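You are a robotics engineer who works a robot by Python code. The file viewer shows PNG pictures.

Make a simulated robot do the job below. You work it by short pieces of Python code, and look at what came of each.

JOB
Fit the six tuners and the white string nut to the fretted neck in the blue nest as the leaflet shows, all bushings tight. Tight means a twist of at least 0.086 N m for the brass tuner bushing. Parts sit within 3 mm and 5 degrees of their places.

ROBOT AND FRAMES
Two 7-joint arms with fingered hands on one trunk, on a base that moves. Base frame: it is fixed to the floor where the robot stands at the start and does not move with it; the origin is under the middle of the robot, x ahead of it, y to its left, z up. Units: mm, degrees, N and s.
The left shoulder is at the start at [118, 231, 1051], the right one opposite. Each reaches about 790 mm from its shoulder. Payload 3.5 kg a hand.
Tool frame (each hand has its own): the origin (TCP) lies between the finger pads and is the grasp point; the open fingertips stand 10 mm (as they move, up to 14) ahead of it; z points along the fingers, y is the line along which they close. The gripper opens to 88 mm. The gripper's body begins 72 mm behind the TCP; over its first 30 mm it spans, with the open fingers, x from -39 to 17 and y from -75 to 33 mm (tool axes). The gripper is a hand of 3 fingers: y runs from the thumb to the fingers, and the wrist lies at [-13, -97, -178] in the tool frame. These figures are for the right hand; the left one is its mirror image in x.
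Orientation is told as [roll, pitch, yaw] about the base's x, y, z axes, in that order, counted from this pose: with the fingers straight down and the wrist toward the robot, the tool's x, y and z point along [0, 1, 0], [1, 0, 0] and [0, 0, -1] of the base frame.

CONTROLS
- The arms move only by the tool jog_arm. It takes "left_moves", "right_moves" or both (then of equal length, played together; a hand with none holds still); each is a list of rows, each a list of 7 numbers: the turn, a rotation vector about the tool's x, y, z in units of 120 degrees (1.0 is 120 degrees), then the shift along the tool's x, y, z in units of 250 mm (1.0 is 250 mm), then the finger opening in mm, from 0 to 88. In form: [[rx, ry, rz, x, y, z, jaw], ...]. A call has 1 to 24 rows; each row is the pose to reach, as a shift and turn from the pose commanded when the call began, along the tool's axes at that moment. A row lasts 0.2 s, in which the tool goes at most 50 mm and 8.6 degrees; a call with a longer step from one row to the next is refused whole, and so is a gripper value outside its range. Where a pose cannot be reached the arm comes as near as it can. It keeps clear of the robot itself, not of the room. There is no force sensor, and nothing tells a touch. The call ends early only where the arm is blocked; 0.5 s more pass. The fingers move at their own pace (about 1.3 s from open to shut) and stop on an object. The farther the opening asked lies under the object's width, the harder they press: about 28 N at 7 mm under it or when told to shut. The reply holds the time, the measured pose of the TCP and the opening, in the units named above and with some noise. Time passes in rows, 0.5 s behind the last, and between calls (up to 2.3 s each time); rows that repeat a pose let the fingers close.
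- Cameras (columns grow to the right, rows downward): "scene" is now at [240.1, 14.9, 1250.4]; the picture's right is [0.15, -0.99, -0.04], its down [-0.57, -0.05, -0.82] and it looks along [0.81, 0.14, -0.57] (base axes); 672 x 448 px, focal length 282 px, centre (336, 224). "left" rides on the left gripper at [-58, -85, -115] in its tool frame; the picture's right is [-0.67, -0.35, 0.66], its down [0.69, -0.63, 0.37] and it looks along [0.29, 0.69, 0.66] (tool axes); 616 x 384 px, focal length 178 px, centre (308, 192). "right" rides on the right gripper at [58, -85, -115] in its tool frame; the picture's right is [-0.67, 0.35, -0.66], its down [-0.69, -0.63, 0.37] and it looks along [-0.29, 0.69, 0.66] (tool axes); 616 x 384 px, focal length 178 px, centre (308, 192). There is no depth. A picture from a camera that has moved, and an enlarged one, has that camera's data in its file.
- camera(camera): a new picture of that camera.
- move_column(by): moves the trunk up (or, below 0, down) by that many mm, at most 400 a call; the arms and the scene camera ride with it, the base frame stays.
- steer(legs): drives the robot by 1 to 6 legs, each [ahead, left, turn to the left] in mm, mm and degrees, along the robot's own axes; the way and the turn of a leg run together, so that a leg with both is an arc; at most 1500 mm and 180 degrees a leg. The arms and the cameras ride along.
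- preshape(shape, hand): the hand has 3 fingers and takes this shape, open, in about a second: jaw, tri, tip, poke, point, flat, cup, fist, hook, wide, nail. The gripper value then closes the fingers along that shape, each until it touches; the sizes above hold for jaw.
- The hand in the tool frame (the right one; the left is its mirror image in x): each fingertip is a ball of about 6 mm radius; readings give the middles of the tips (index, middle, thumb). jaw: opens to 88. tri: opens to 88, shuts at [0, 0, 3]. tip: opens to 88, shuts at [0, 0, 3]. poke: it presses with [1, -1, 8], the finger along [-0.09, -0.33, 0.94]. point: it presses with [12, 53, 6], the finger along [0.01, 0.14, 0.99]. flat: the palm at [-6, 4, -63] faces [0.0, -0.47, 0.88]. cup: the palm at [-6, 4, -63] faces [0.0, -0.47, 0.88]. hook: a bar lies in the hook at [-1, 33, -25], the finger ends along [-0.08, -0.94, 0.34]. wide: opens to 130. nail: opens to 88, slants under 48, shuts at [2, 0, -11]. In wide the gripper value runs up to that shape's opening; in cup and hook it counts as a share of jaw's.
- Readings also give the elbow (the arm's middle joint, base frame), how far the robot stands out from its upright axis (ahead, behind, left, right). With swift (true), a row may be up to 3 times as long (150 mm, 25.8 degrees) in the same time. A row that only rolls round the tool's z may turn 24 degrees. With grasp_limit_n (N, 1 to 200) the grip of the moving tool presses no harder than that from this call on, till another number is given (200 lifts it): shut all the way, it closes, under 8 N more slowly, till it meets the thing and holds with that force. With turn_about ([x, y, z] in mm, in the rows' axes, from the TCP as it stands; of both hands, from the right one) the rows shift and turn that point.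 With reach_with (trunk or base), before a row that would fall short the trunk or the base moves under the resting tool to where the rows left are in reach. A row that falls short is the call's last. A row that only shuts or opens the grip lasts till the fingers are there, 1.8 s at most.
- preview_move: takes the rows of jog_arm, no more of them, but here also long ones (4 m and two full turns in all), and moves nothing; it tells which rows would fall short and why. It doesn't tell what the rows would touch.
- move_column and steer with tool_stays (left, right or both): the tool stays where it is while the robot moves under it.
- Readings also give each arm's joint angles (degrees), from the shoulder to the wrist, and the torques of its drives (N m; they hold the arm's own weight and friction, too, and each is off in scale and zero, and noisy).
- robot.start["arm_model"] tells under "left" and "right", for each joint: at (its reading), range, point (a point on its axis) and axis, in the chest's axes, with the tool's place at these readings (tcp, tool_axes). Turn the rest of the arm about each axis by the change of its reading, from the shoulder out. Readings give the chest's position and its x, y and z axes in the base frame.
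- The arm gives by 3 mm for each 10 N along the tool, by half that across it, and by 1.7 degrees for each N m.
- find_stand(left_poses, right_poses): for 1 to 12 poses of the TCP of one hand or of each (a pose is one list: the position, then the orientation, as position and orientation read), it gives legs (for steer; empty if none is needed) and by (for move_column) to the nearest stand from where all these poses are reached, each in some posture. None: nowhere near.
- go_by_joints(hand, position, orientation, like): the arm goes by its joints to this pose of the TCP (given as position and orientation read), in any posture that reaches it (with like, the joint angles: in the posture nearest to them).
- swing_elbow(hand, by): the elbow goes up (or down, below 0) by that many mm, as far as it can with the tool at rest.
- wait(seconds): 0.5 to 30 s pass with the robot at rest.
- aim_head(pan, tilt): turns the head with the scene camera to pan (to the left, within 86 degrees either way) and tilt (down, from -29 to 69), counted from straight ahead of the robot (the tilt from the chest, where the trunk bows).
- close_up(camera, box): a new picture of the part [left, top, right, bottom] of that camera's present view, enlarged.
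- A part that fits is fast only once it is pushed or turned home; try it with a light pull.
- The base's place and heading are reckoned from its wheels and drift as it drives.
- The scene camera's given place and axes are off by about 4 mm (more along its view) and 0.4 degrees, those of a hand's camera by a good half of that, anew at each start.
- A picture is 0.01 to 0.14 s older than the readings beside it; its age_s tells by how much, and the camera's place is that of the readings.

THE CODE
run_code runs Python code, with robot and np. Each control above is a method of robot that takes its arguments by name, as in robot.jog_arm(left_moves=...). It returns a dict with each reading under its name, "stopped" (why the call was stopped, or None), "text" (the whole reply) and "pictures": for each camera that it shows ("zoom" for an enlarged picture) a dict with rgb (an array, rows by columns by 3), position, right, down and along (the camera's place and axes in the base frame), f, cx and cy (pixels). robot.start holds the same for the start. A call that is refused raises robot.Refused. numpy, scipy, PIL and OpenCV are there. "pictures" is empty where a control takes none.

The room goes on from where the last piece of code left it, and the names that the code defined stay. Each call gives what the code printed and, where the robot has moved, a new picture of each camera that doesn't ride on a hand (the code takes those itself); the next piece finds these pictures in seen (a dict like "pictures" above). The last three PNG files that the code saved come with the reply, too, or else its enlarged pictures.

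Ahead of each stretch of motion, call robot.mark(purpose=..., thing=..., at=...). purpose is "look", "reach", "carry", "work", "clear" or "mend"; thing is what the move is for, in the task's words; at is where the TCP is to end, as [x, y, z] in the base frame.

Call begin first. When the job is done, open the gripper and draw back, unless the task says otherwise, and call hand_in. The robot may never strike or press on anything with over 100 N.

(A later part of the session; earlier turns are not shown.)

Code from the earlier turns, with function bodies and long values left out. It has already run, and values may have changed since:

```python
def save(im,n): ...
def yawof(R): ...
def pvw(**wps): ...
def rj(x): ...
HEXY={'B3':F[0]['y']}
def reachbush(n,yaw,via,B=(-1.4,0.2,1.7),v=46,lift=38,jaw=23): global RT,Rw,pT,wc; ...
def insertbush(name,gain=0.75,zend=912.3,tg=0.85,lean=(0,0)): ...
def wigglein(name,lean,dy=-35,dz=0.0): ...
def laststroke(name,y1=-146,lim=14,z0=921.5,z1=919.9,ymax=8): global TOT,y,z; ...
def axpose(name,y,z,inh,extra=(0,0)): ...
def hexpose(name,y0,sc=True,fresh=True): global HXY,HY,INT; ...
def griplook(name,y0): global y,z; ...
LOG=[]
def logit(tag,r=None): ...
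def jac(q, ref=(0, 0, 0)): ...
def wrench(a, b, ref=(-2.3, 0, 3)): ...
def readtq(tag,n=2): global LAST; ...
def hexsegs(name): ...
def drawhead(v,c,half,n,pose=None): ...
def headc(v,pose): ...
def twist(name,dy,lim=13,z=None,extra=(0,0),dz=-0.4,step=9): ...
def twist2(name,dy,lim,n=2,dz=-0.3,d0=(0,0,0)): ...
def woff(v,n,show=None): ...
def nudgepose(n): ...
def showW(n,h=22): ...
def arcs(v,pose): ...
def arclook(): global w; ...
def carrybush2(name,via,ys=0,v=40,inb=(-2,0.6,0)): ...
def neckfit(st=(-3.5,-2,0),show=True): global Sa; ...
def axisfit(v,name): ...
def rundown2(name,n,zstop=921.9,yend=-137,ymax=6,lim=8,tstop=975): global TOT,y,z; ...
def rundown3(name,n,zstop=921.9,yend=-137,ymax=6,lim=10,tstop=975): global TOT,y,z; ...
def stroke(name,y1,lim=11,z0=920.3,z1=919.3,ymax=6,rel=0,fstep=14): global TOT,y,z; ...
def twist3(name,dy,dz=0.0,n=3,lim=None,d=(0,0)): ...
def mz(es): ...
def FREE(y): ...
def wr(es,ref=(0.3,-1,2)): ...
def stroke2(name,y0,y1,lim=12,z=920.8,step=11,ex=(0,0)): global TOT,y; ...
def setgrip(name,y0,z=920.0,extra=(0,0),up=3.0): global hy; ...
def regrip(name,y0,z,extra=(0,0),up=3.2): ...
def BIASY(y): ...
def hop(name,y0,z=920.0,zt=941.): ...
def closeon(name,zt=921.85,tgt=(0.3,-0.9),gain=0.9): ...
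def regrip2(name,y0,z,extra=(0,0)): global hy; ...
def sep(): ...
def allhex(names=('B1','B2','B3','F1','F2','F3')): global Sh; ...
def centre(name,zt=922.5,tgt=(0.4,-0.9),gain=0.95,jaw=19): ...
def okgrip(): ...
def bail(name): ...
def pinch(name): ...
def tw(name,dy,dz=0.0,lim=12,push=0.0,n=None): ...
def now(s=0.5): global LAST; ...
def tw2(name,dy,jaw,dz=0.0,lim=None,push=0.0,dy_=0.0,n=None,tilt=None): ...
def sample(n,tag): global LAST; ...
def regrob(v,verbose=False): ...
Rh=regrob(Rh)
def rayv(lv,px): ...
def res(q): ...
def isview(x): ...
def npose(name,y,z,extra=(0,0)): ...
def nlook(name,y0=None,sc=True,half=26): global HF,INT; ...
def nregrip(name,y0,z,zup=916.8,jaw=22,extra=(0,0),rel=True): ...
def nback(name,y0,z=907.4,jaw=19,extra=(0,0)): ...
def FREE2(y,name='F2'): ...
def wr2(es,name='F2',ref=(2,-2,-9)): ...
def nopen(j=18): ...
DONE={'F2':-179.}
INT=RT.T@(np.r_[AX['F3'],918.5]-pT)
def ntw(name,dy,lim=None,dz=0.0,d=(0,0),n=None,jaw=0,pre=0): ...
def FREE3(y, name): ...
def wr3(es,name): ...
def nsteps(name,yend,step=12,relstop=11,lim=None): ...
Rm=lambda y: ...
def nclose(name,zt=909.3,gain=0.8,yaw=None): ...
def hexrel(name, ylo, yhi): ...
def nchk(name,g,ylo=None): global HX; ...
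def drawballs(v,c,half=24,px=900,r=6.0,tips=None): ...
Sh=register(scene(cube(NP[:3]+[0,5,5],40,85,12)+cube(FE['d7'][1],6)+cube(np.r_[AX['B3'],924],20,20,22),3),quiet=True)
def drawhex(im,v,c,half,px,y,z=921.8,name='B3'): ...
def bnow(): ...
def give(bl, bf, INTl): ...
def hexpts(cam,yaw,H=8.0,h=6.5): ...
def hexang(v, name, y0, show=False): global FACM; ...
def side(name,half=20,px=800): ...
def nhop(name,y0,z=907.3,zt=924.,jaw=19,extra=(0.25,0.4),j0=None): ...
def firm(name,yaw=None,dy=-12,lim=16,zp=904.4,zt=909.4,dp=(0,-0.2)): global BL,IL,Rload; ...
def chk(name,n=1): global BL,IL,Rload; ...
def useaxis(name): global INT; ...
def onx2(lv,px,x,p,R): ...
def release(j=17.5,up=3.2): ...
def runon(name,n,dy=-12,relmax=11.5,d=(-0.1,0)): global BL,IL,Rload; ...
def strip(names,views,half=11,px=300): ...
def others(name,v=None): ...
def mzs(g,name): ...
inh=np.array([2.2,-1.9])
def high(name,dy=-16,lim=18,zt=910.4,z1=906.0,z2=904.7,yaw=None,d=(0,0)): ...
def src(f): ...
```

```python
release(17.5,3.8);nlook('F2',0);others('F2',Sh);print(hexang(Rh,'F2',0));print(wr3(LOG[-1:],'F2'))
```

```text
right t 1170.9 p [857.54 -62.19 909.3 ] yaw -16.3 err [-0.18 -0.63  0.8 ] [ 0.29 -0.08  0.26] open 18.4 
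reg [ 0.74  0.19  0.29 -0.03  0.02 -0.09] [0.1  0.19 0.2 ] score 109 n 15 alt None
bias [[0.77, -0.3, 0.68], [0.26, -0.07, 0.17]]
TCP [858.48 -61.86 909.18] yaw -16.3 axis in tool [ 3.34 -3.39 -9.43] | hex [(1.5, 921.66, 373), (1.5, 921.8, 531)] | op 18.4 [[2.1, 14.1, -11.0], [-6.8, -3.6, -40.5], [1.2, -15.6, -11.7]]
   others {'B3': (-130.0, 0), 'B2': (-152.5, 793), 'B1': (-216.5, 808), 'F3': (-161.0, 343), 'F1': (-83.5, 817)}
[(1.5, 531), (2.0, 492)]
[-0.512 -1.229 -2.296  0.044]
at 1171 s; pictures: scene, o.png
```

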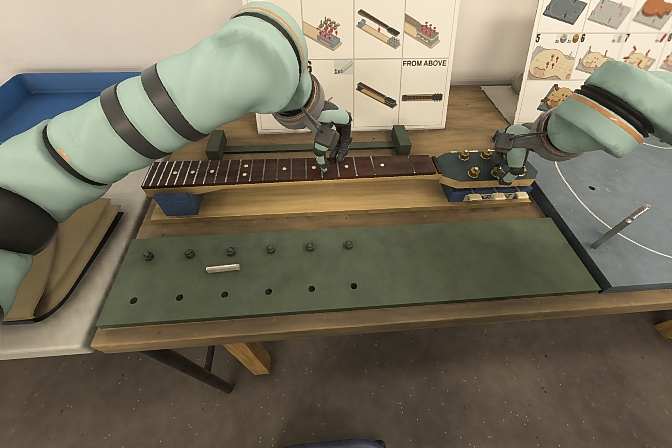

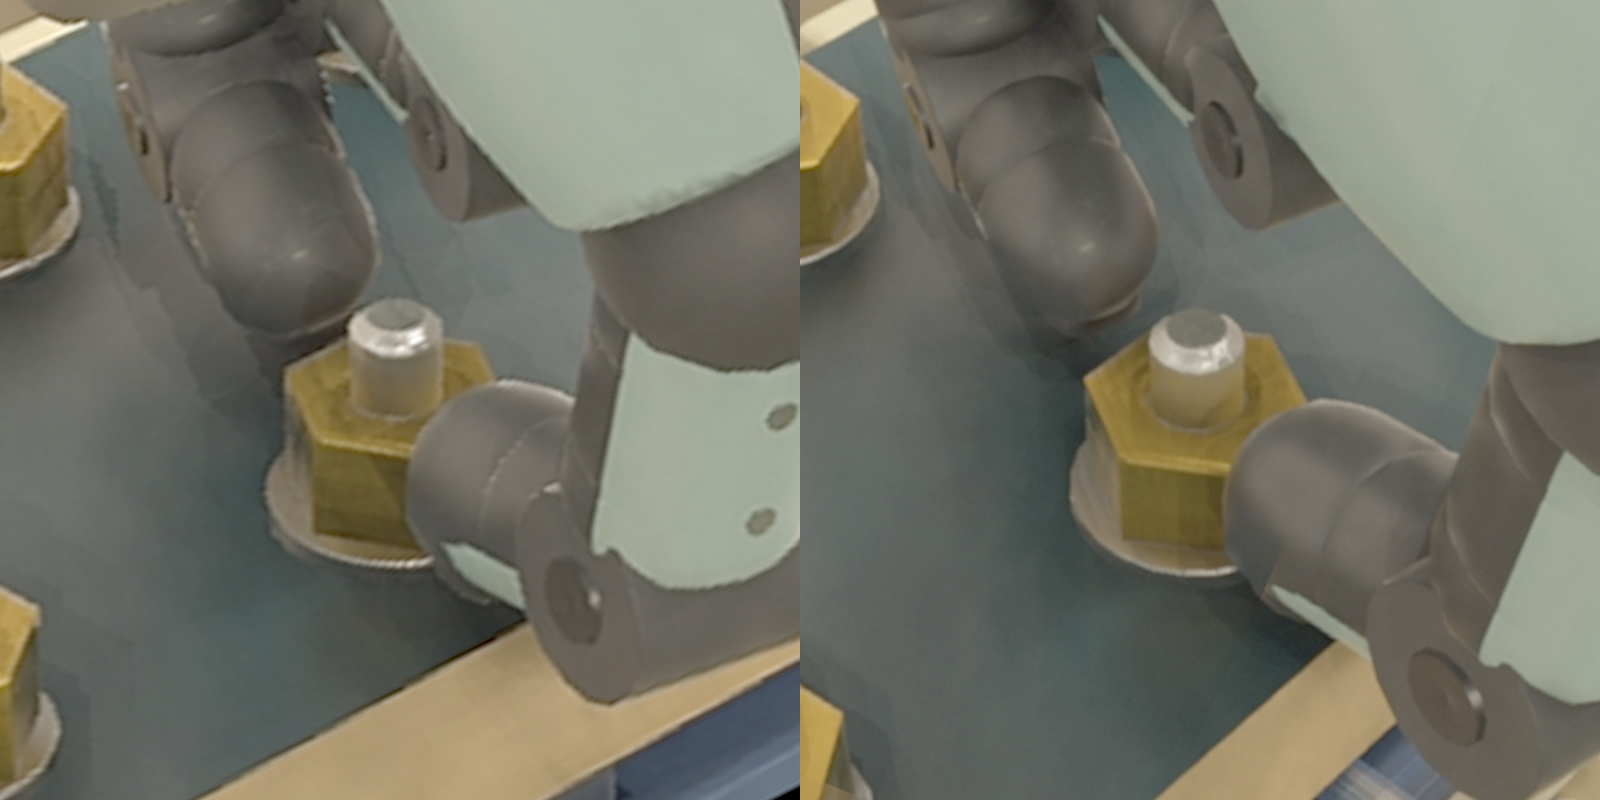

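```python
HEXY['F2']=-178.5;hexsegs('F2');DONE['F2']=-178.5
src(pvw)
print(robot.start['arm_model']['right'] if False else [j['range'] for j in robot.start['arm_model']['right']['joints']] if 'joints' in robot.start['arm_model']['right'] else robot.start['arm_model']['right'])
for y in (12,14,15.5,17,19):
    p,R=npose('F3',y,908.6,(0.8,0));print(y,pvw(right=[(p+[0,0,18],R,17.5),(p,R,17.5)]))
for e in LOG:
    if e['tag'].startswith('F3') and yawof(e['R'])>8: print(e['tag'],round(yawof(e['R']),1),e['q'])
save(np.zeros((20,20,3),np.uint8),'o.png')
```

```text
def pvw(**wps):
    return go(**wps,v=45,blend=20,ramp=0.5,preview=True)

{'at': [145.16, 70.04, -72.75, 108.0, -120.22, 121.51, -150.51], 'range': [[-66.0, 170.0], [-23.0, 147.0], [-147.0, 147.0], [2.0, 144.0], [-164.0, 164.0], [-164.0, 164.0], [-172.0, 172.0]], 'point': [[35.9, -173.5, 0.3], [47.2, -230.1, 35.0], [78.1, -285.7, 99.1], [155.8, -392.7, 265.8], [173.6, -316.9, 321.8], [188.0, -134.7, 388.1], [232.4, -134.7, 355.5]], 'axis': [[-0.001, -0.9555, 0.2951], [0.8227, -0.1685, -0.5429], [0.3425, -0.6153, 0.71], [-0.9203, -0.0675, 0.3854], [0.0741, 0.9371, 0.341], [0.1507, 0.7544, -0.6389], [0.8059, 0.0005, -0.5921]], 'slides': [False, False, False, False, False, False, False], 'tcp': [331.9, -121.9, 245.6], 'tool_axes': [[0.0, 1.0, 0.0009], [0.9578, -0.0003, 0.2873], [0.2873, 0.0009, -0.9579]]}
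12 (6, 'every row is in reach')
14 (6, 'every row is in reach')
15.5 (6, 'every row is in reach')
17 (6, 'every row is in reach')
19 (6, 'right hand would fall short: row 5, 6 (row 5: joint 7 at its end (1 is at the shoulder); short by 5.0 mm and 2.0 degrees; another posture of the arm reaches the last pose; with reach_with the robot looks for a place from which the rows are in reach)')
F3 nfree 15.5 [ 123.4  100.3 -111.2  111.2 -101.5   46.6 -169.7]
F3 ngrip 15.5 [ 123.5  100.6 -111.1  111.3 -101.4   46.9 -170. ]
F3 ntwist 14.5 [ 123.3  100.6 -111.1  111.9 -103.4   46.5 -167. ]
at 1171 s; pictures: scene, o.png
```

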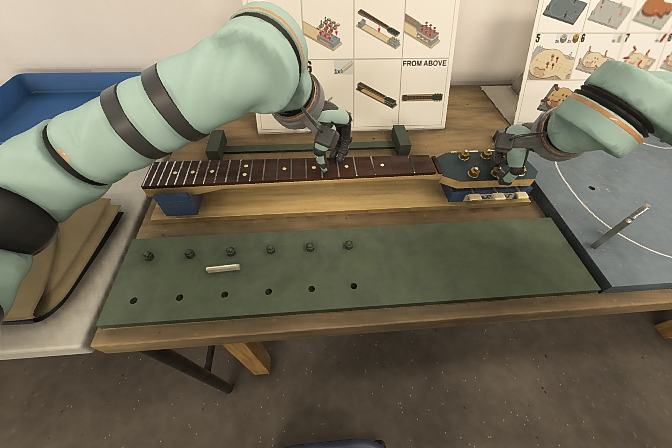

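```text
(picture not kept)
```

```python
HEXY['F3']=-162.;hexsegs('F3')
nhop('F3',15.5,z=908.6,jaw=17.5,extra=(0.2,0),j0=17.5)
useaxis('F3');others('F3',Sh)
```

```text
right t 1172.8 p [857.67 -99.02 910.2 ] yaw 15.3 err [-1.41  0.51  1.6 ] [ 0.04  0.22 -0.15] open 18.7 
[9.58, -0.83, 6.98, -1.41, -0.14, -0.39, 0.1] [121.2, 100.5, -108.6, 111.3, -102.4, 47.4, -169.1]
reg [ 1.02 -0.03  0.07 -0.01  0.1   0.01] [0.08 0.19 0.18] score 154 n 14 alt (107, array([ 1.4,  0.4, -0.7]))
bias [[-0.05, -0.11, 1.4], [0.04, 0.32, -0.14]]
TCP [859.03 -99.65 910.  ] yaw 15.4 axis in tool [ 2.75 -2.35 -8.57] | hex [(-158.5, 923.58, 420), (-160.0, 921.9, 576)] | op 18.7 [[2.1, 14.1, -11.0], [-7.0, -2.7, -38.8], [1.2, -15.6, -11.7]]
[array([854.2 , -95.14]), array([856.41, -97.75])]
axis [856.41 -97.75] in tool [ 2.55 -1.78 -8.56]
   others {'B3': (-94.0, 243), 'B2': (-153.5, 785), 'B1': (-217.0, 790), 'F2': (-178.0, 725), 'F1': (-83.5, 886)}
at 1173 s; pictures: scene, o.png
```

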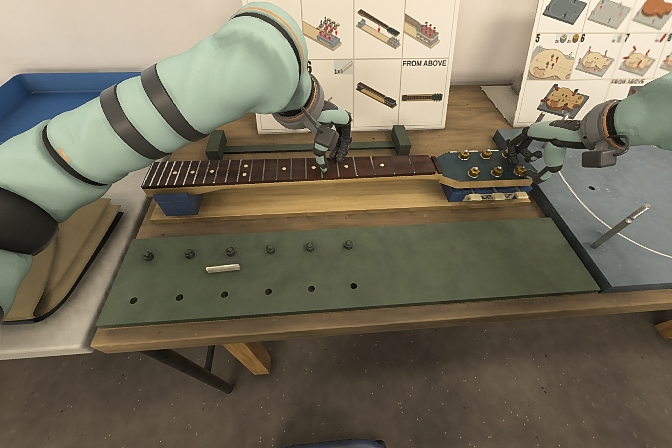

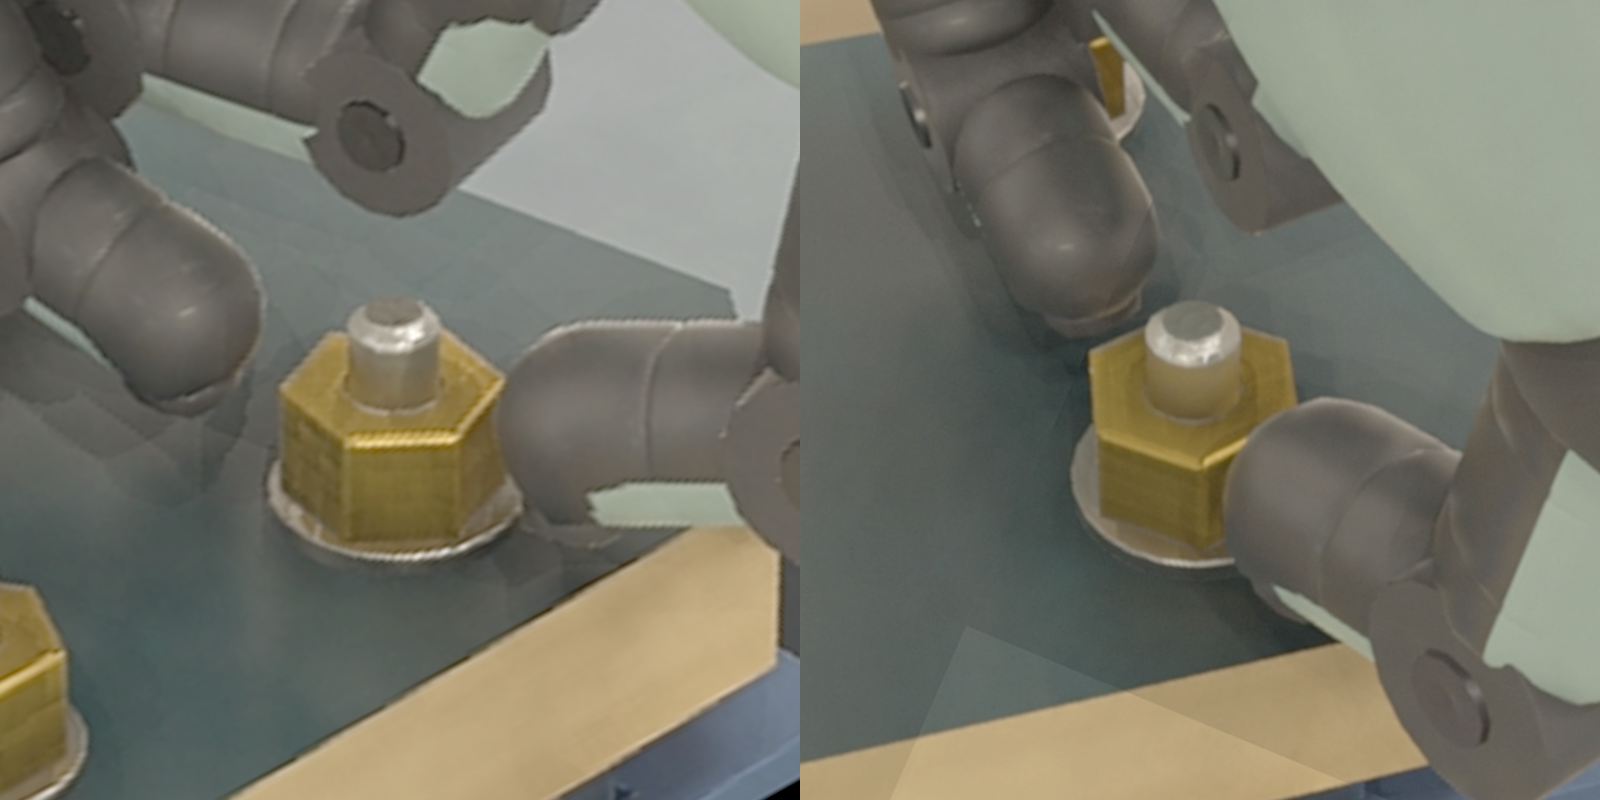

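```python
INT[:2]=[2.2,-2.1]
high('F3',dy=-14,zt=910.7)
```

```text
right t 1174.3 p [857.87 -98.99 910.4 ] yaw 15.4 err [-1.06  0.6   1.24] [ 0.14  0.25 -0.14] open 8.9 
   closed [[2.3, 9.0, -11.2], [-6.6, -2.4, -43.9], [1.5, -12.3, -11.9]] sep 21.3 OK
right t 1175.0 p [858.51 -99.17 908.  ] yaw 14.5 err [-0.39  0.46  2.  ] [0.17 0.15 0.06] open 8.4 
    [[2.3, 9.0, -11.2], [0.6, -13.6, -12.1]] sep 22.6 [6.63, -1.15, 4.55, -0.33, 0.2, 0.36, 0.02]
right t 1176.0 p [858.18 -99.03 907.9 ] yaw 0.8 err [-0.32  1.2   3.2 ] [ 0.3  -0.2   0.26] open 8.1 
    [[2.3, 9.0, -11.2], [0.0, -13.5, -12.4]] sep 22.5 [5.61, -0.7, 3.17, 0.15, 0.37, 0.92, 0.03]
F3 nhold mean [ 5.48  -0.57   3.155 -0.095  0.41   0.955  0.035] sd [0.184 0.184 0.021 0.346 0.057 0.049 0.007]
    [[2.3, 9.0, -11.2], [0.0, -13.5, -12.4]] sep 22.5 op 8.2 z [858.1 -99.  907.9]
   Mz each [0.18 0.21] corrected 0.191 F [-0.8 -5.3  7.3] idx x 2.3 th x 0.0
reg [ 1.37  0.33  0.99 -0.    0.1   0.01] [0.08 0.18 0.17] score 140 n 12 alt (28, array([ 1.1,  0.7, -0.1]))
bias [[0.66, 1.33, 4.89], [0.3, -0.09, 0.37]]
TCP [859.16 -98.9  909.59] yaw 0.9 axis in tool [ 1.3  -3.01 -9.02] | hex [(14.500000000000007, 921.7, 367)] | op 8.2 [[2.3, 9.0, -11.2], [-6.4, -1.6, -49.0], [0.0, -13.5, -12.4]]
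   ==> hex 11.0 (score 365) rel 10.1 wrench [-0.771 -5.264  7.312  0.199] tips x 2.3 0.0 sep 22.5 TCP z 909.59 gauge 0.075
   others {'B3': (-97.0, 631), 'B2': (-152.5, 782), 'B1': (-216.5, 777), 'F2': (-179.0, 764), 'F1': (-84.5, 893)}
at 1176 s; pictures: scene, o.png
```

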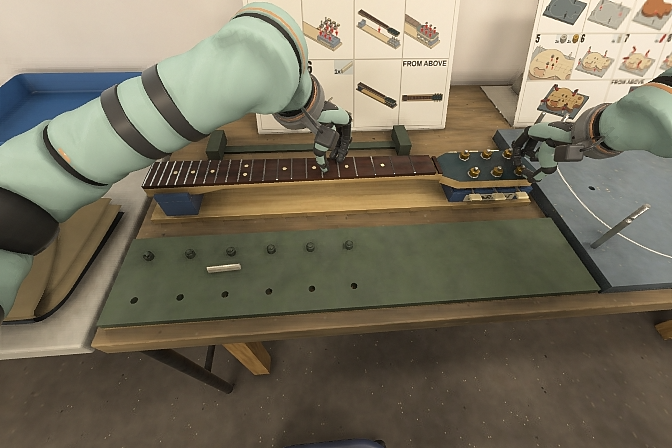

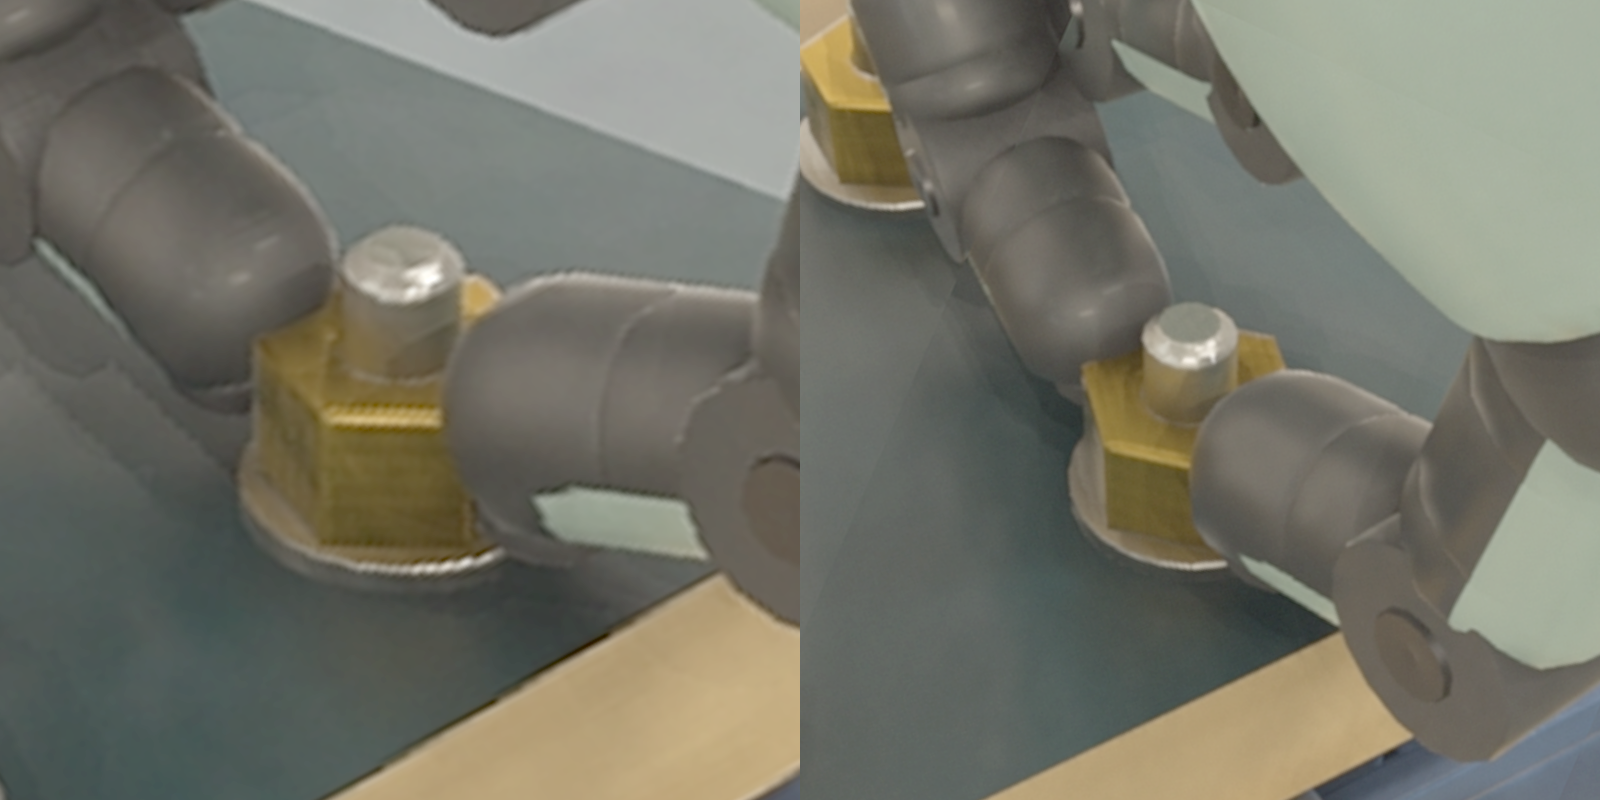

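```python
ntw('F3',-8,n=1,d=(-0.1,0))
chk('F3',1);others('F3')
```

```text
right t 1177.1 p [856.46 -96.41 911.3 ] yaw -7.3 err [-1.81  4.11  6.6 ] [ 0.28 -0.14  0.26] open 6.7 
    [[3.6, 6.2, -11.8], [0.3, -10.3, -12.7]] sep 16.5 [5.01, -0.54, 2.06, -1.32, 0.1, 1.34, -0.18]
F3 nhold mean [ 4.97  -0.48   1.985 -1.655 -0.065  1.26  -0.21 ] sd [0.057 0.085 0.106 0.474 0.233 0.113 0.042]
    [[3.6, 6.2, -11.8], [0.3, -10.3, -12.7]] sep 16.5 op 6.1 z [856.5 -96.5 911.5]
   Mz each [0.09 0.02] corrected -0.006 F [-6.  -3.2  9. ] idx x 3.6 th x 0.3
reg [ 1.38 -1.36 -0.38 -0.07  0.11  0.14] [0.08 0.18 0.21] score 141 n 14 alt (59, array([ 0.5, -0.8, -0.2]))
bias [[0.28, 2.58, 5.44], [0.21, -0.03, 0.4]]
TCP [858.55 -97.94 910.14] yaw -7.1 axis in tool [-0.07 -2.46 -8.45] | hex [(6.000000000000007, 921.31, 226)] | op 6.1 [[3.6, 6.2, -11.8], [-6.4, -1.6, -49.0], [0.3, -10.3, -12.7]]
   ==> hex 8.0 (score 225) rel 15.1 wrench [-6.007 -3.167  9.016  0.054] tips x 3.6 0.3 sep 16.5 TCP z 910.14 gauge 0.098
   others {'B3': (-95.5, 817), 'B2': (-154.0, 796), 'B1': (-216.0, 783), 'F2': (-179.0, 746), 'F1': (-83.5, 895)}
at 1178 s; pictures: scene, o.png
```

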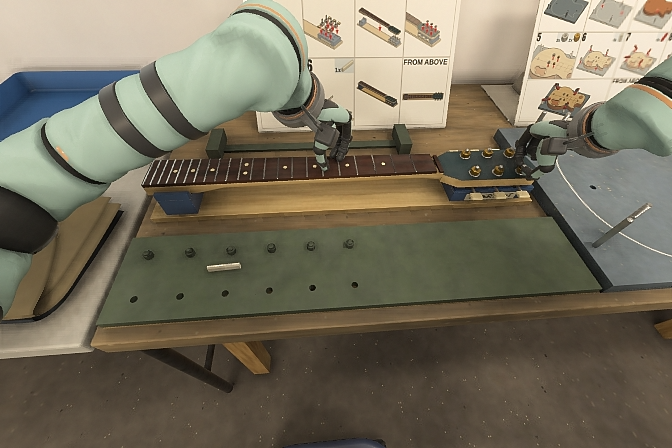

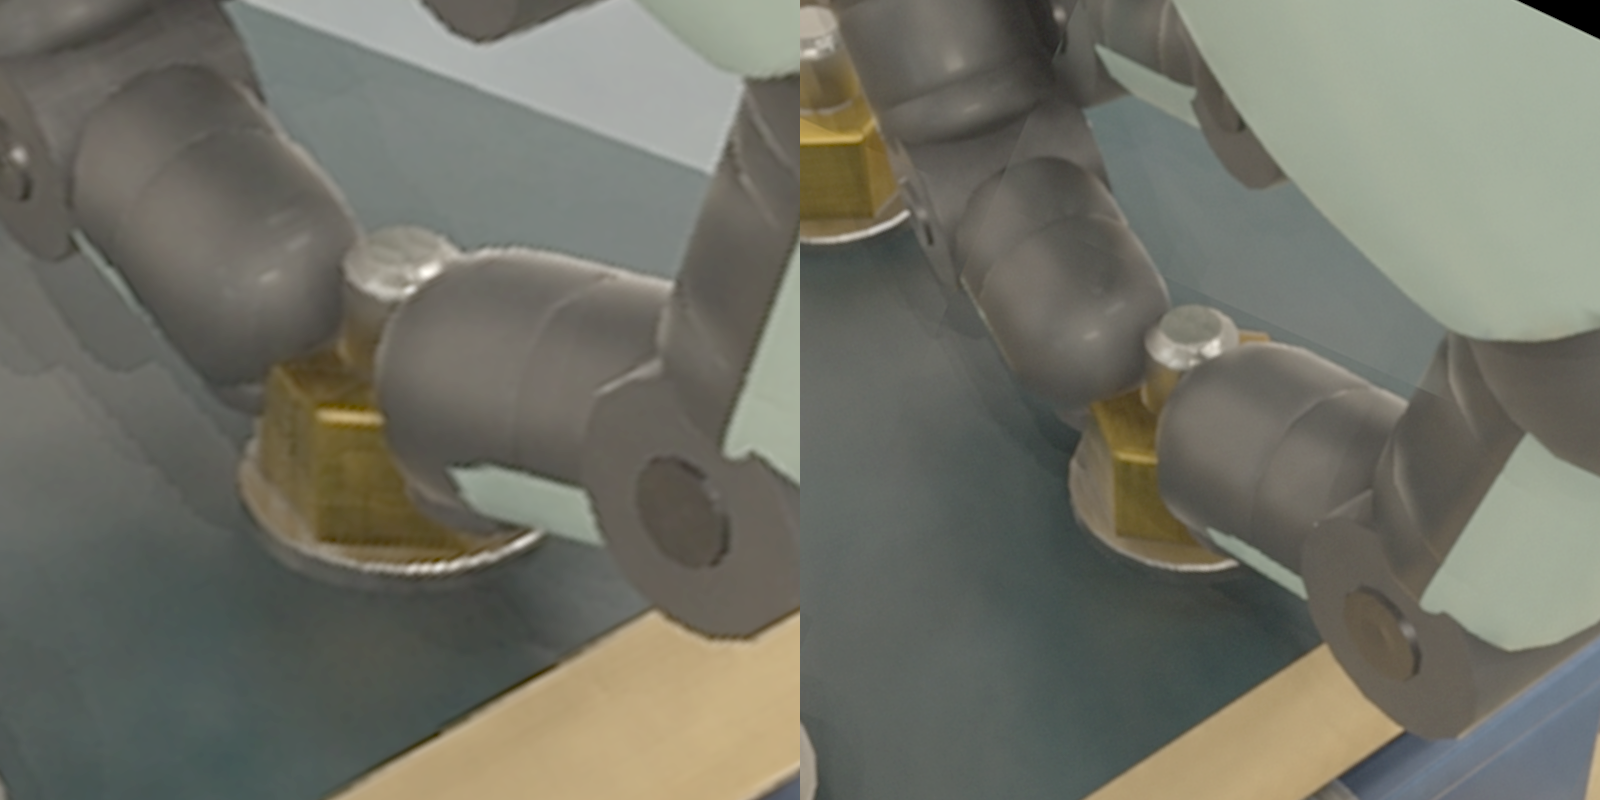

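```python
release(17.5,3.8);nlook('F3',7);others('F3',Sh);print(hexang(Rh,'F3',7));print(wr3(LOG[-1:],'F3'))
```

```text
right t 1179.4 p [855.3  -99.38 910.5 ] yaw -7.3 err [-2.98  1.14  2.  ] [0.21 0.07 0.26] open 17.7 
reg [ 2.03  0.02 -0.26  0.    0.11  0.04] [0.08 0.18 0.17] score 155 n 13 alt (37, array([ 1.8,  0.1, -1.1]))
bias [[-0.85, 0.65, 1.51], [0.21, 0.18, 0.3]]
TCP [857.42 -99.87 910.01] yaw -7.2 axis in tool [ 1.97 -1.61 -8.54] | hex [(8.0, 921.81, 356), (8.5, 921.87, 572)] | op 17.7 [[2.1, 14.3, -9.6], [-7.4, -3.1, -40.5], [1.6, -15.6, -12.8]]
   others {'B3': (-96.0, 772), 'B2': (-153.5, 785), 'B1': (-216.5, 774), 'F2': (-177.5, 758), 'F1': (-83.5, 909)}
[(8.5, 572), (9.5, 513)]
[ 0.199 -0.07  -0.082  0.078]
at 1179 s; pictures: scene, o.png
```

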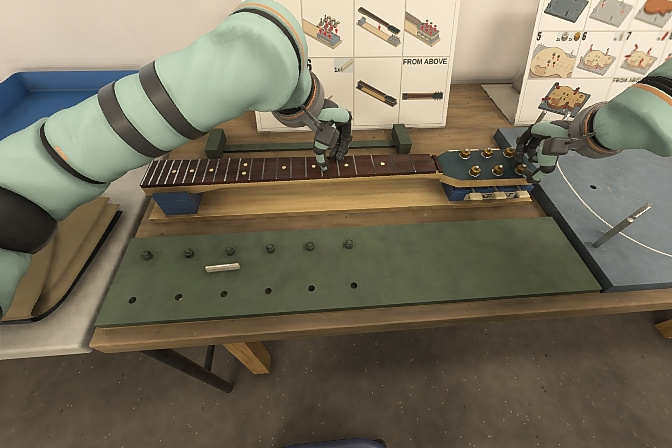

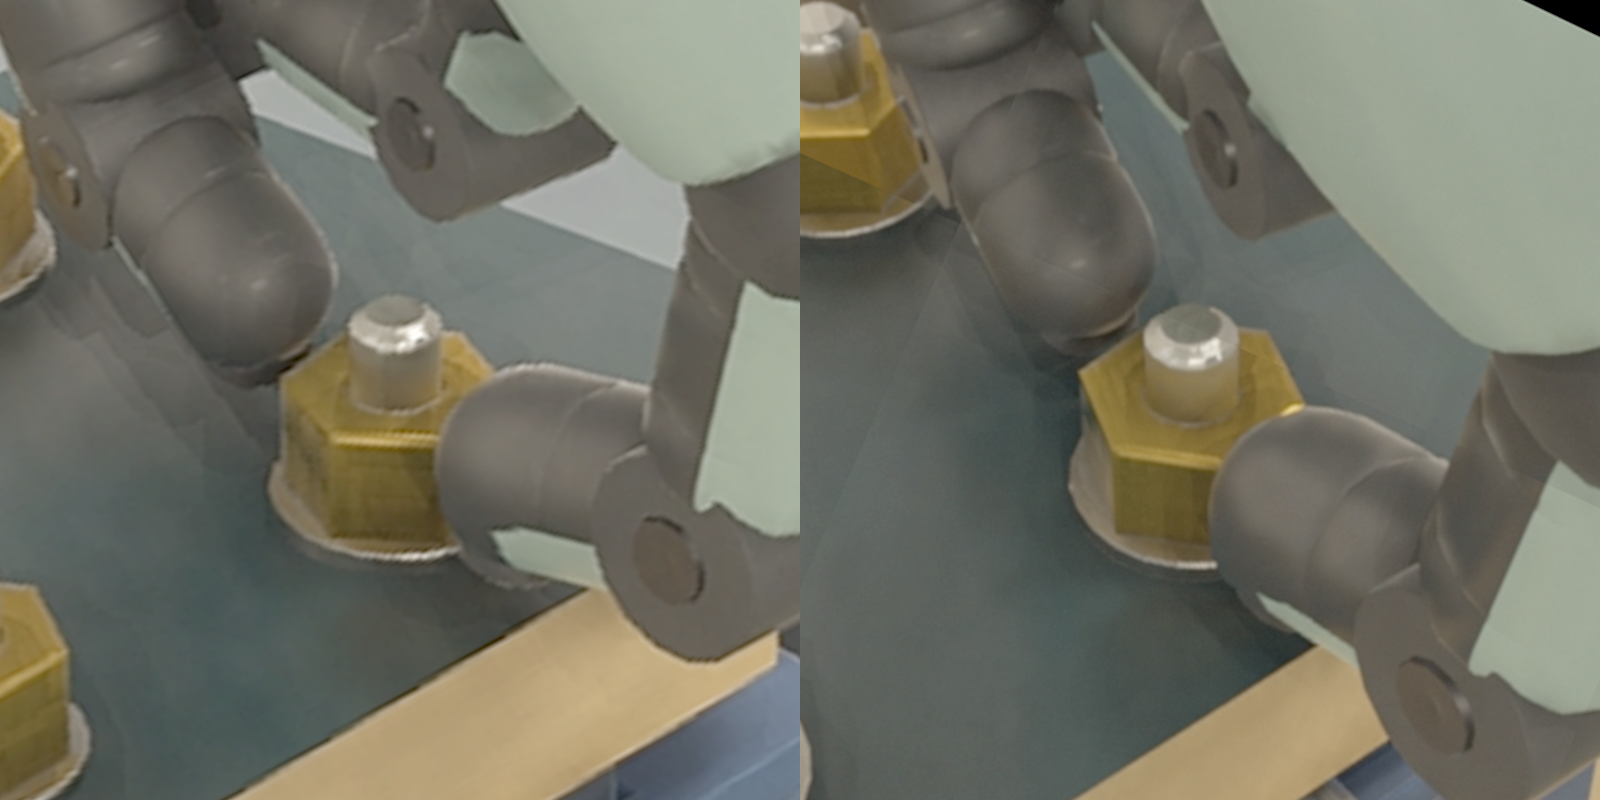

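```python
HEXY['F3']=-171.5;hexsegs('F3')
nback('F3',11.5,z=908.7,jaw=17.5,extra=(0.2,0))
nlook('F3',8);useaxis('F3')
```

```text
right t 1180.5 p [856.87 -98.57 910.3 ] yaw 11.5 err [-2.1   1.16  1.6 ] [ 0.12 -0.08  0.05] open 17.7 
[9.61, -0.64, 6.62, -1.79, -0.14, -0.35, 0.08]
reg [ 0.99  0.7  -0.15 -0.06  0.13  0.04] [0.08 0.19 0.17] score 151 n 15 alt None
bias [[-1.33, 1.15, 1.95], [0.06, 0.05, 0.1]]
TCP [857.64 -98.57 910.65] yaw 11.6 axis in tool [ 1.23 -1.36 -7.9 ] | hex [(7.0, 921.93, 517), (10.0, 921.93, 525)] | op 17.7 [[2.1, 14.3, -9.6], [-7.4, -3.1, -40.5], [1.6, -15.6, -12.8]]
axis [856.33 -97.83] in tool [ 1.   -0.87 -7.88]
at 1181 s; pictures: scene, o.png
```

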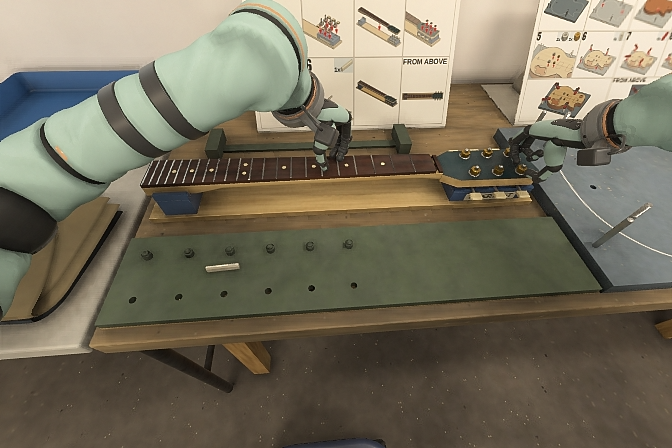

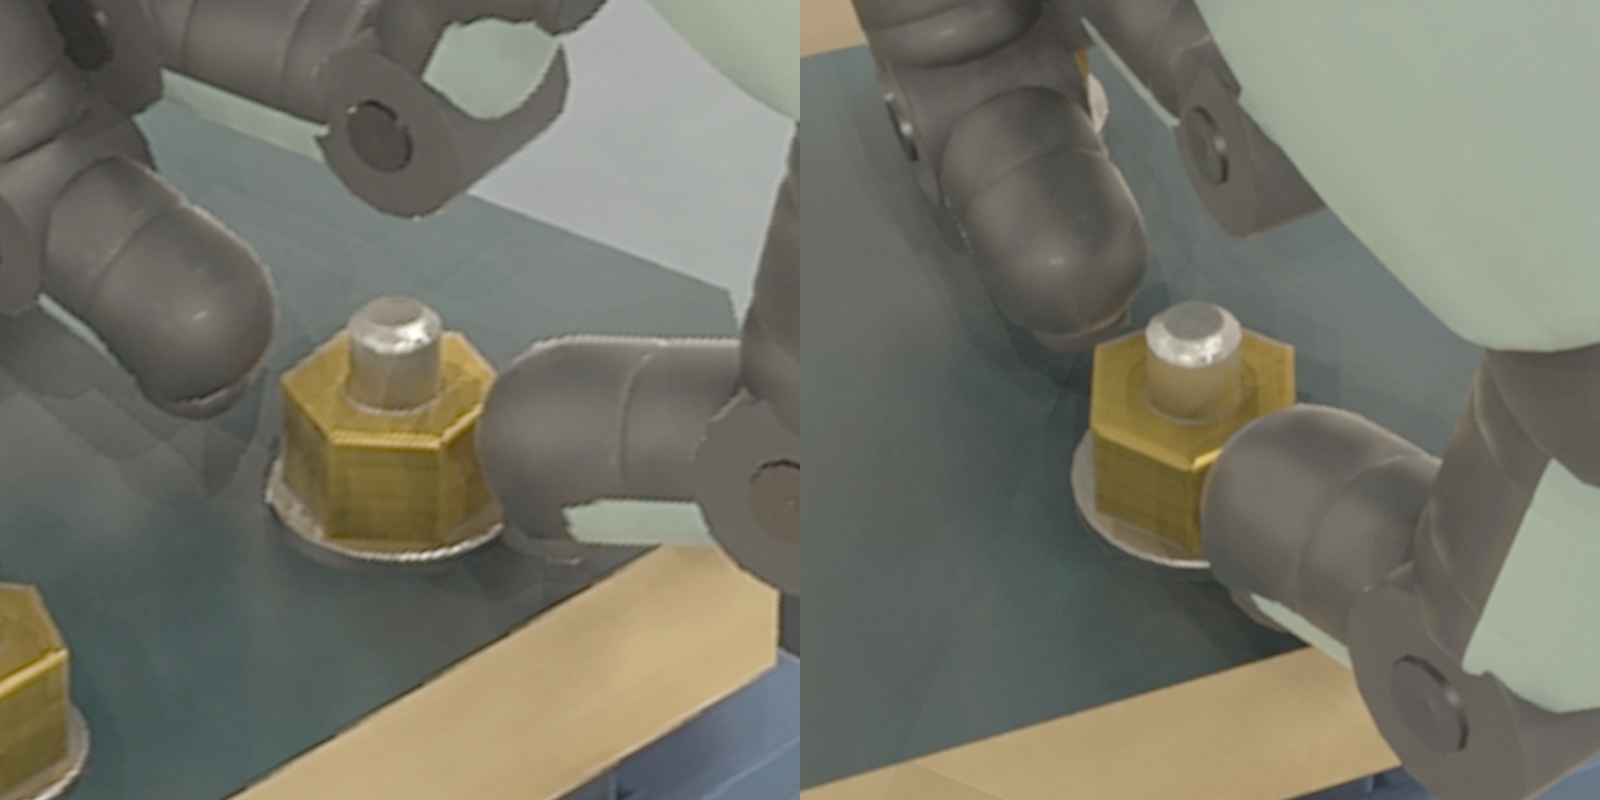

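```python
INT[:2]=inh+[-0.6,0.0]
high('F3',dy=-18,zt=910.6,z2=904.3)
```

```text
right t 1182.0 p [857.45 -99.47 910.3 ] yaw 11.5 err [-1.62  0.72  1.64] [ 0.12 -0.08 -0.05] open 9.5 
   closed [[3.1, 9.0, -10.5], [-7.2, -2.9, -45.3], [1.7, -12.4, -11.9]] sep 21.4 OK
right t 1182.7 p [857.77 -99.51 910.1 ] yaw 10.4 err [-1.27  0.72  4.1 ] [ 0.1   0.02 -0.05] open 9.5 
    [[3.1, 9.0, -10.5], [2.0, -13.4, -11.7]] sep 22.4 [6.96, -1.89, 4.09, -0.48, 0.21, 0.36, -0.08]
right t 1183.9 p [858.21 -97.6  909.2 ] yaw -7.0 err [-0.32  3.25  4.9 ] [ 0.17 -0.22  0.56] open 8.3 
    [[3.1, 9.0, -10.5], [-1.5, -13.6, -11.7]] sep 22.6 [5.19, -1.33, 2.36, -0.73, 0.28, 0.82, 0.07]
F3 nhold mean [ 4.995 -0.935  2.305 -0.98   0.17   0.92   0.05 ] sd [0.276 0.559 0.078 0.354 0.156 0.141 0.028]
    [[3.1, 9.0, -10.5], [-1.5, -13.6, -11.7]] sep 22.6 op 8.3 z [858.2 -97.6 909.2]
   Mz each [0.24 0.25] corrected 0.222 F [-2.4 -1.4 10.3] idx x 3.1 th x -1.5
reg [ 0.66 -0.87  1.21 -0.03  0.03  0.09] [0.07 0.18 0.16] score 151 n 11 alt (106, array([ 1.1, -0.7,  0.5]))
bias [[0.43, 2.07, 6.05], [0.06, -0.08, 0.64]]
TCP [858.96 -98.78 910.35] yaw -6.9 axis in tool [ 0.7  -2.97 -8.27] | hex [(5.999999999999997, 921.6, 360)] | op 8.3 [[3.1, 9.0, -10.5], [-7.0, -2.4, -48.4], [-1.5, -13.6, -11.7]]
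   ==> hex 6.0 (score 343) rel 12.9 wrench [-2.388 -1.375 10.31   0.247] tips x 3.1 -1.5 sep 22.6 TCP z 910.35 gauge 0.144
   others {'B3': (-95.0, 820), 'B2': (-152.5, 772), 'B1': (-216.0, 809), 'F2': (-177.5, 760), 'F1': (-83.0, 890)}
at 1184 s; pictures: scene, o.png
```

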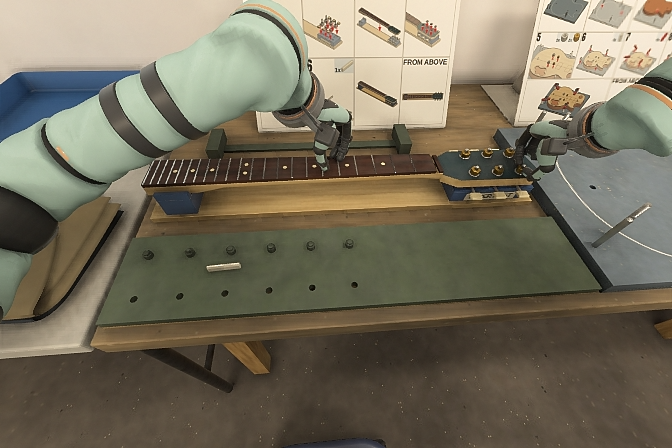

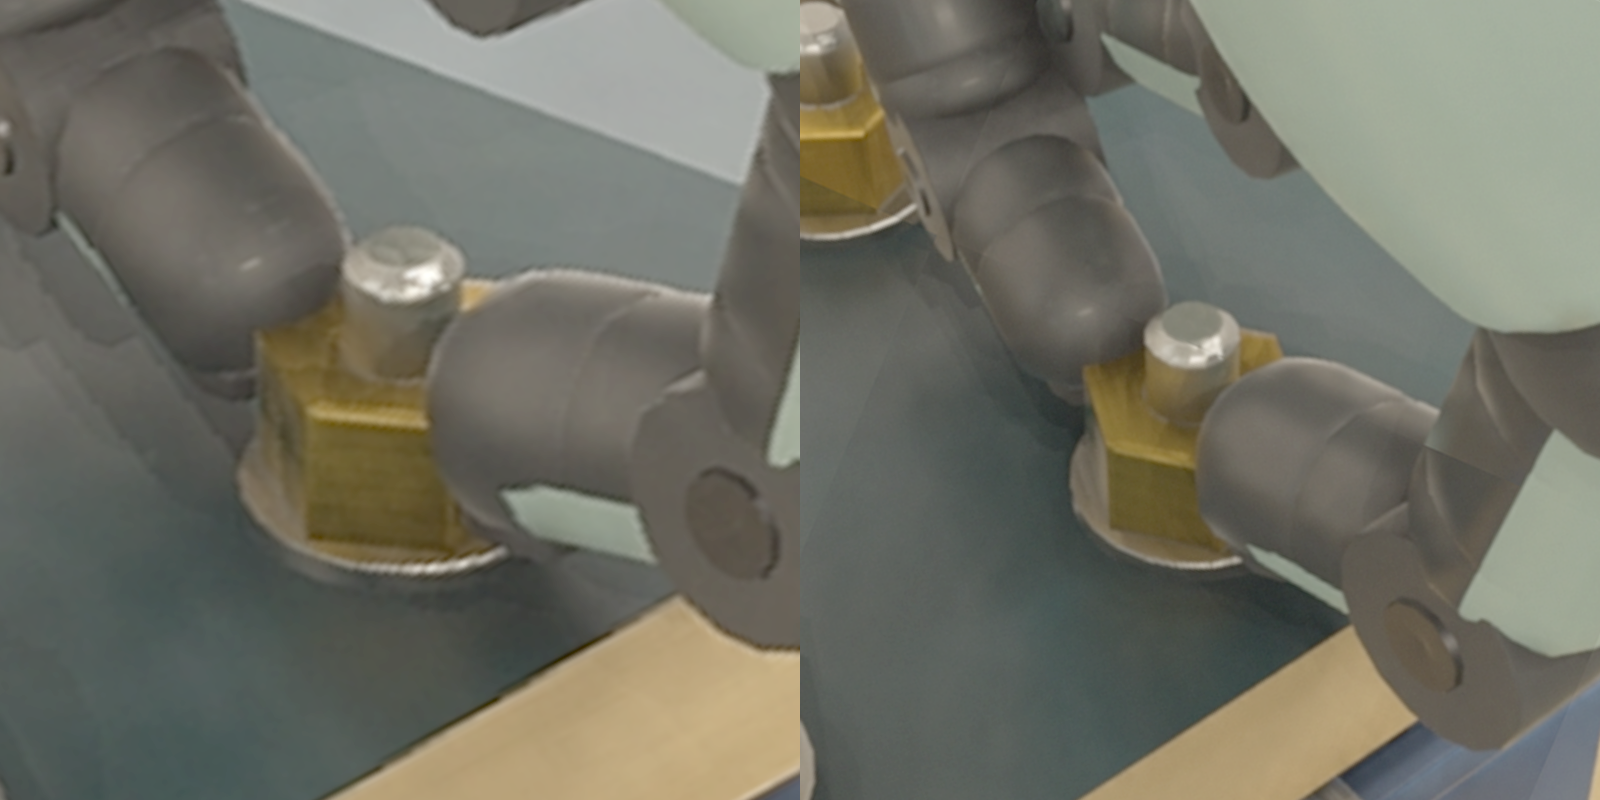

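```python
ntw('F3',-6,n=1,d=(-0.1,0))
chk('F3',1);others('F3')
```

```text
right t 1185.0 p [858.25 -97.79 909.2 ] yaw -12.7 err [-0.07  3.27  4.9 ] [0.12 0.07 0.75] open 8.4 
    [[3.1, 9.0, -10.5], [-1.5, -13.6, -11.7]] sep 22.6 [4.5, 0.01, 2.21, -1.56, 0.15, 0.94, 0.0]
F3 nhold mean [ 4.785 -0.205  2.215 -1.56   0.165  0.935  0.01 ] sd [0.403 0.304 0.007 0.    0.021 0.007 0.014]
    [[3.1, 9.0, -10.5], [-1.5, -13.6, -11.7]] sep 22.6 op 8.4 z [858.3 -97.8 909.3]
   Mz each [0.21 0.23] corrected 0.185 F [-3.6 -0.4 10.5] idx x 3.1 th x -1.5
reg [ 0.71 -0.72  0.39  0.    0.12 -0.03] [0.08 0.18 0.17] score 149 n 15 alt None
bias [[0.65, 2.06, 5.74], [0.1, 0.1, 0.62]]
TCP [858.98 -99.   910.04] yaw -12.9 axis in tool [ 0.57 -3.11 -8.57] | hex [(-5.329070518200751e-15, 921.43, 345)] | op 8.4 [[3.1, 9.0, -10.5], [-7.0, -2.4, -48.4], [-1.5, -13.6, -11.7]]
   ==> hex -0.0 (score 344) rel 12.9 wrench [-3.587 -0.379 10.452  0.221] tips x 3.1 -1.5 sep 22.6 TCP z 910.04 gauge 0.152
   others {'B3': (-95.5, 825), 'B2': (-152.0, 782), 'B1': (-216.0, 787), 'F2': (-178.5, 737), 'F1': (-83.0, 892)}
at 1185 s; pictures: scene, o.png
```

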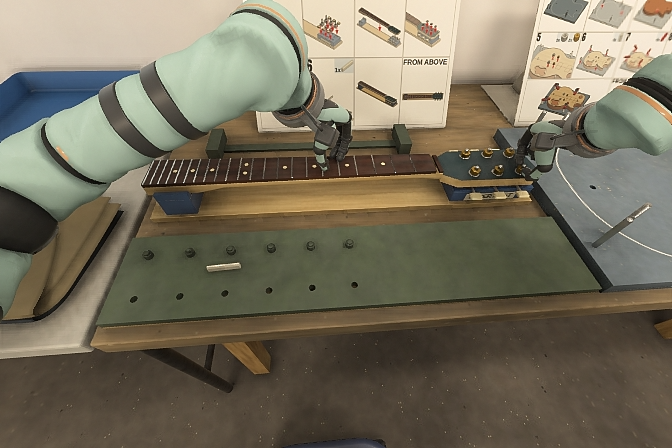

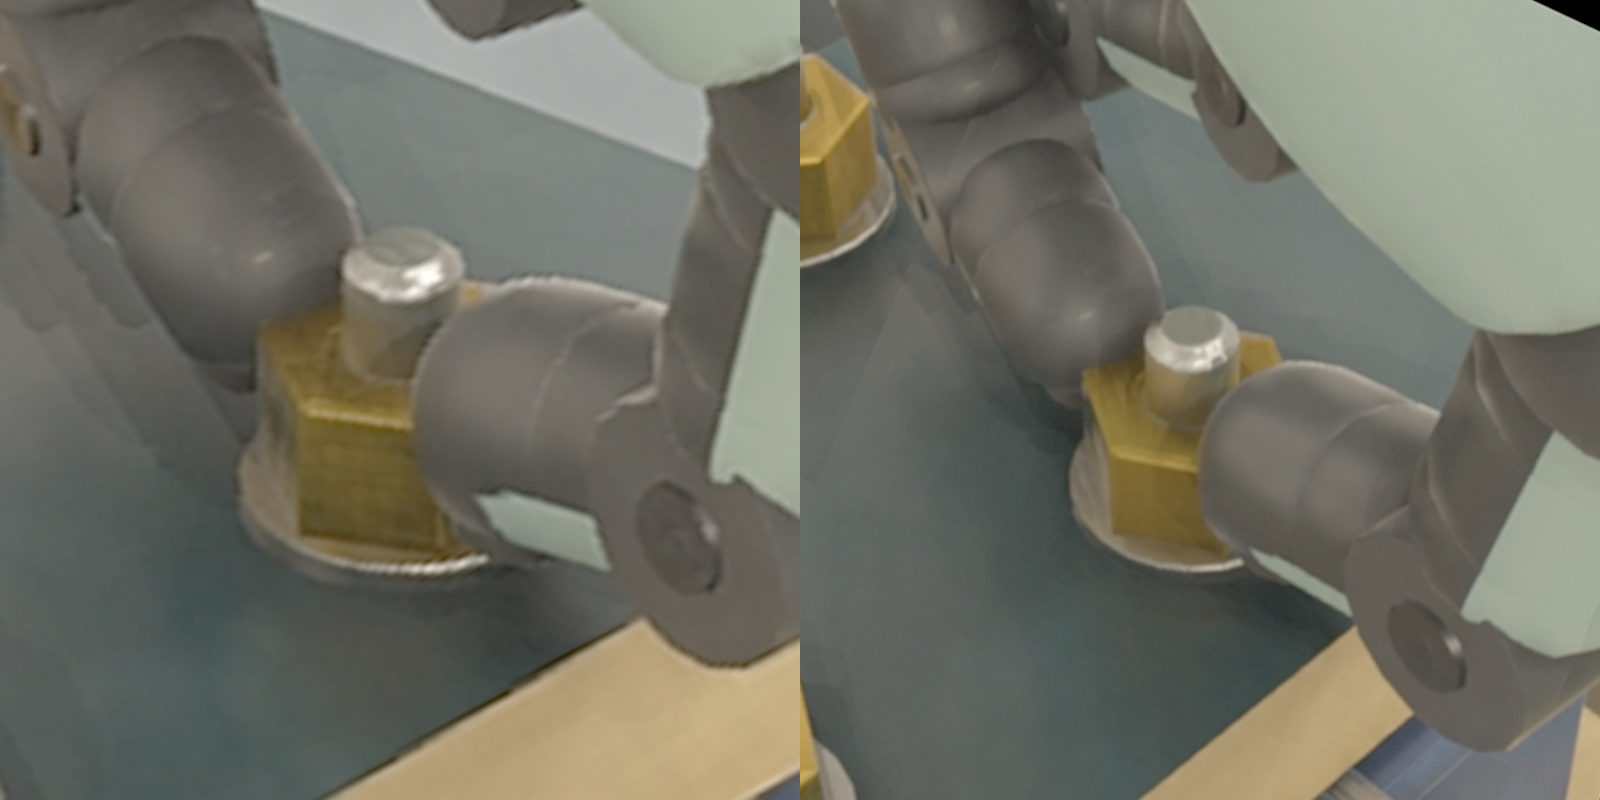

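```python
release(17.5,4.4);nlook('F3',1);others('F3',Sh);print(hexang(Rh,'F3',1));print(wr3(LOG[-1:],'F3'))
for n,ys in (('B3',(15,17,19,21,23,25)),('B2',(19,21,23,25,27,29))):
    for y in ys:
        p,R=npose(n,y,908.6,(0.8,0));print(n,y,pvw(right=[(p+[0,0,18],R,17.5),(p,R,17.5)])[1][:110])
```

```text
right t 1187.0 p [ 855.66 -100.73  910.3 ] yaw -13.3 err [-2.67  0.32  1.6 ] [0.14 0.17 0.15] open 18.4 
reg [ 1.3   0.24  0.23 -0.05  0.12  0.05] [0.08 0.19 0.16] score 155 n 14 alt (24, array([ 0. ,  0.2, -0.8]))
bias [[-1.09, 0.56, 1.84], [0.1, 0.3, 0.2]]
TCP [ 857.23 -100.49  910.54] yaw -13.3 axis in tool [ 2.39 -1.8  -8.02] | hex [(2.0, 921.79, 392), (1.0, 921.84, 666)] | op 18.4 [[1.0, 14.9, -10.7], [-6.5, -3.3, -40.2], [1.6, -16.0, -11.1]]
   others {'B3': (-95.0, 810), 'B2': (-153.0, 797), 'B1': (-216.0, 784), 'F2': (-177.5, 762), 'F1': (-83.0, 903)}
[(1.0, 666), (2.0, 649)]
[-0.03  -0.664 -1.178 -0.032]
B3 15 every row is in reach
B3 17 right hand would fall short: row 5, 6 (row 5: joint 7 at its end (1 is at the shoulder); short by 8.0 mm and 3
B3 19 right hand would fall short: row 5, 6 (row 5: joint 7 at its end (1 is at the shoulder); short by 9.0 mm and 4
B3 21 right hand would fall short: row 4, 5, 6 (row 4: joint 7 at its end (1 is at the shoulder); short by 4.0 mm an
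B3 23 right hand would fall short: row 5, 6, 7 (row 5: joint 7 at its end (1 is at the shoulder); short by 8.0 mm an
B3 25 right hand would fall short: row 5, 6, 7 (row 5: joint 7 at its end (1 is at the shoulder); short by 9.0 mm an
B2 19 every row is in reach
B2 21 right hand would fall short: row 7 (row 7: joint 7 at its end (1 is at the shoulder); short by 5.0 mm and 1.0 
B2 23 right hand would fall short: row 5, 6, 7 (row 5: joint 7 at its end (1 is at the shoulder); short by 3.0 mm an
B2 25 right hand would fall short: row 5, 6, 7 (row 5: joint 7 at its end (1 is at the shoulder); short by 5.0 mm an
B2 27 right hand would fall short: row 5, 6, 7 (row 5: joint 7 at its end (1 is at the shoulder); short by 7.0 mm an
B2 29 right hand would fall short: row 6, 7, 8 (row 6: joint 7 at its end (1 is at the shoulder); short by 11.0 mm a
at 1187 s; pictures: scene, o.png
```

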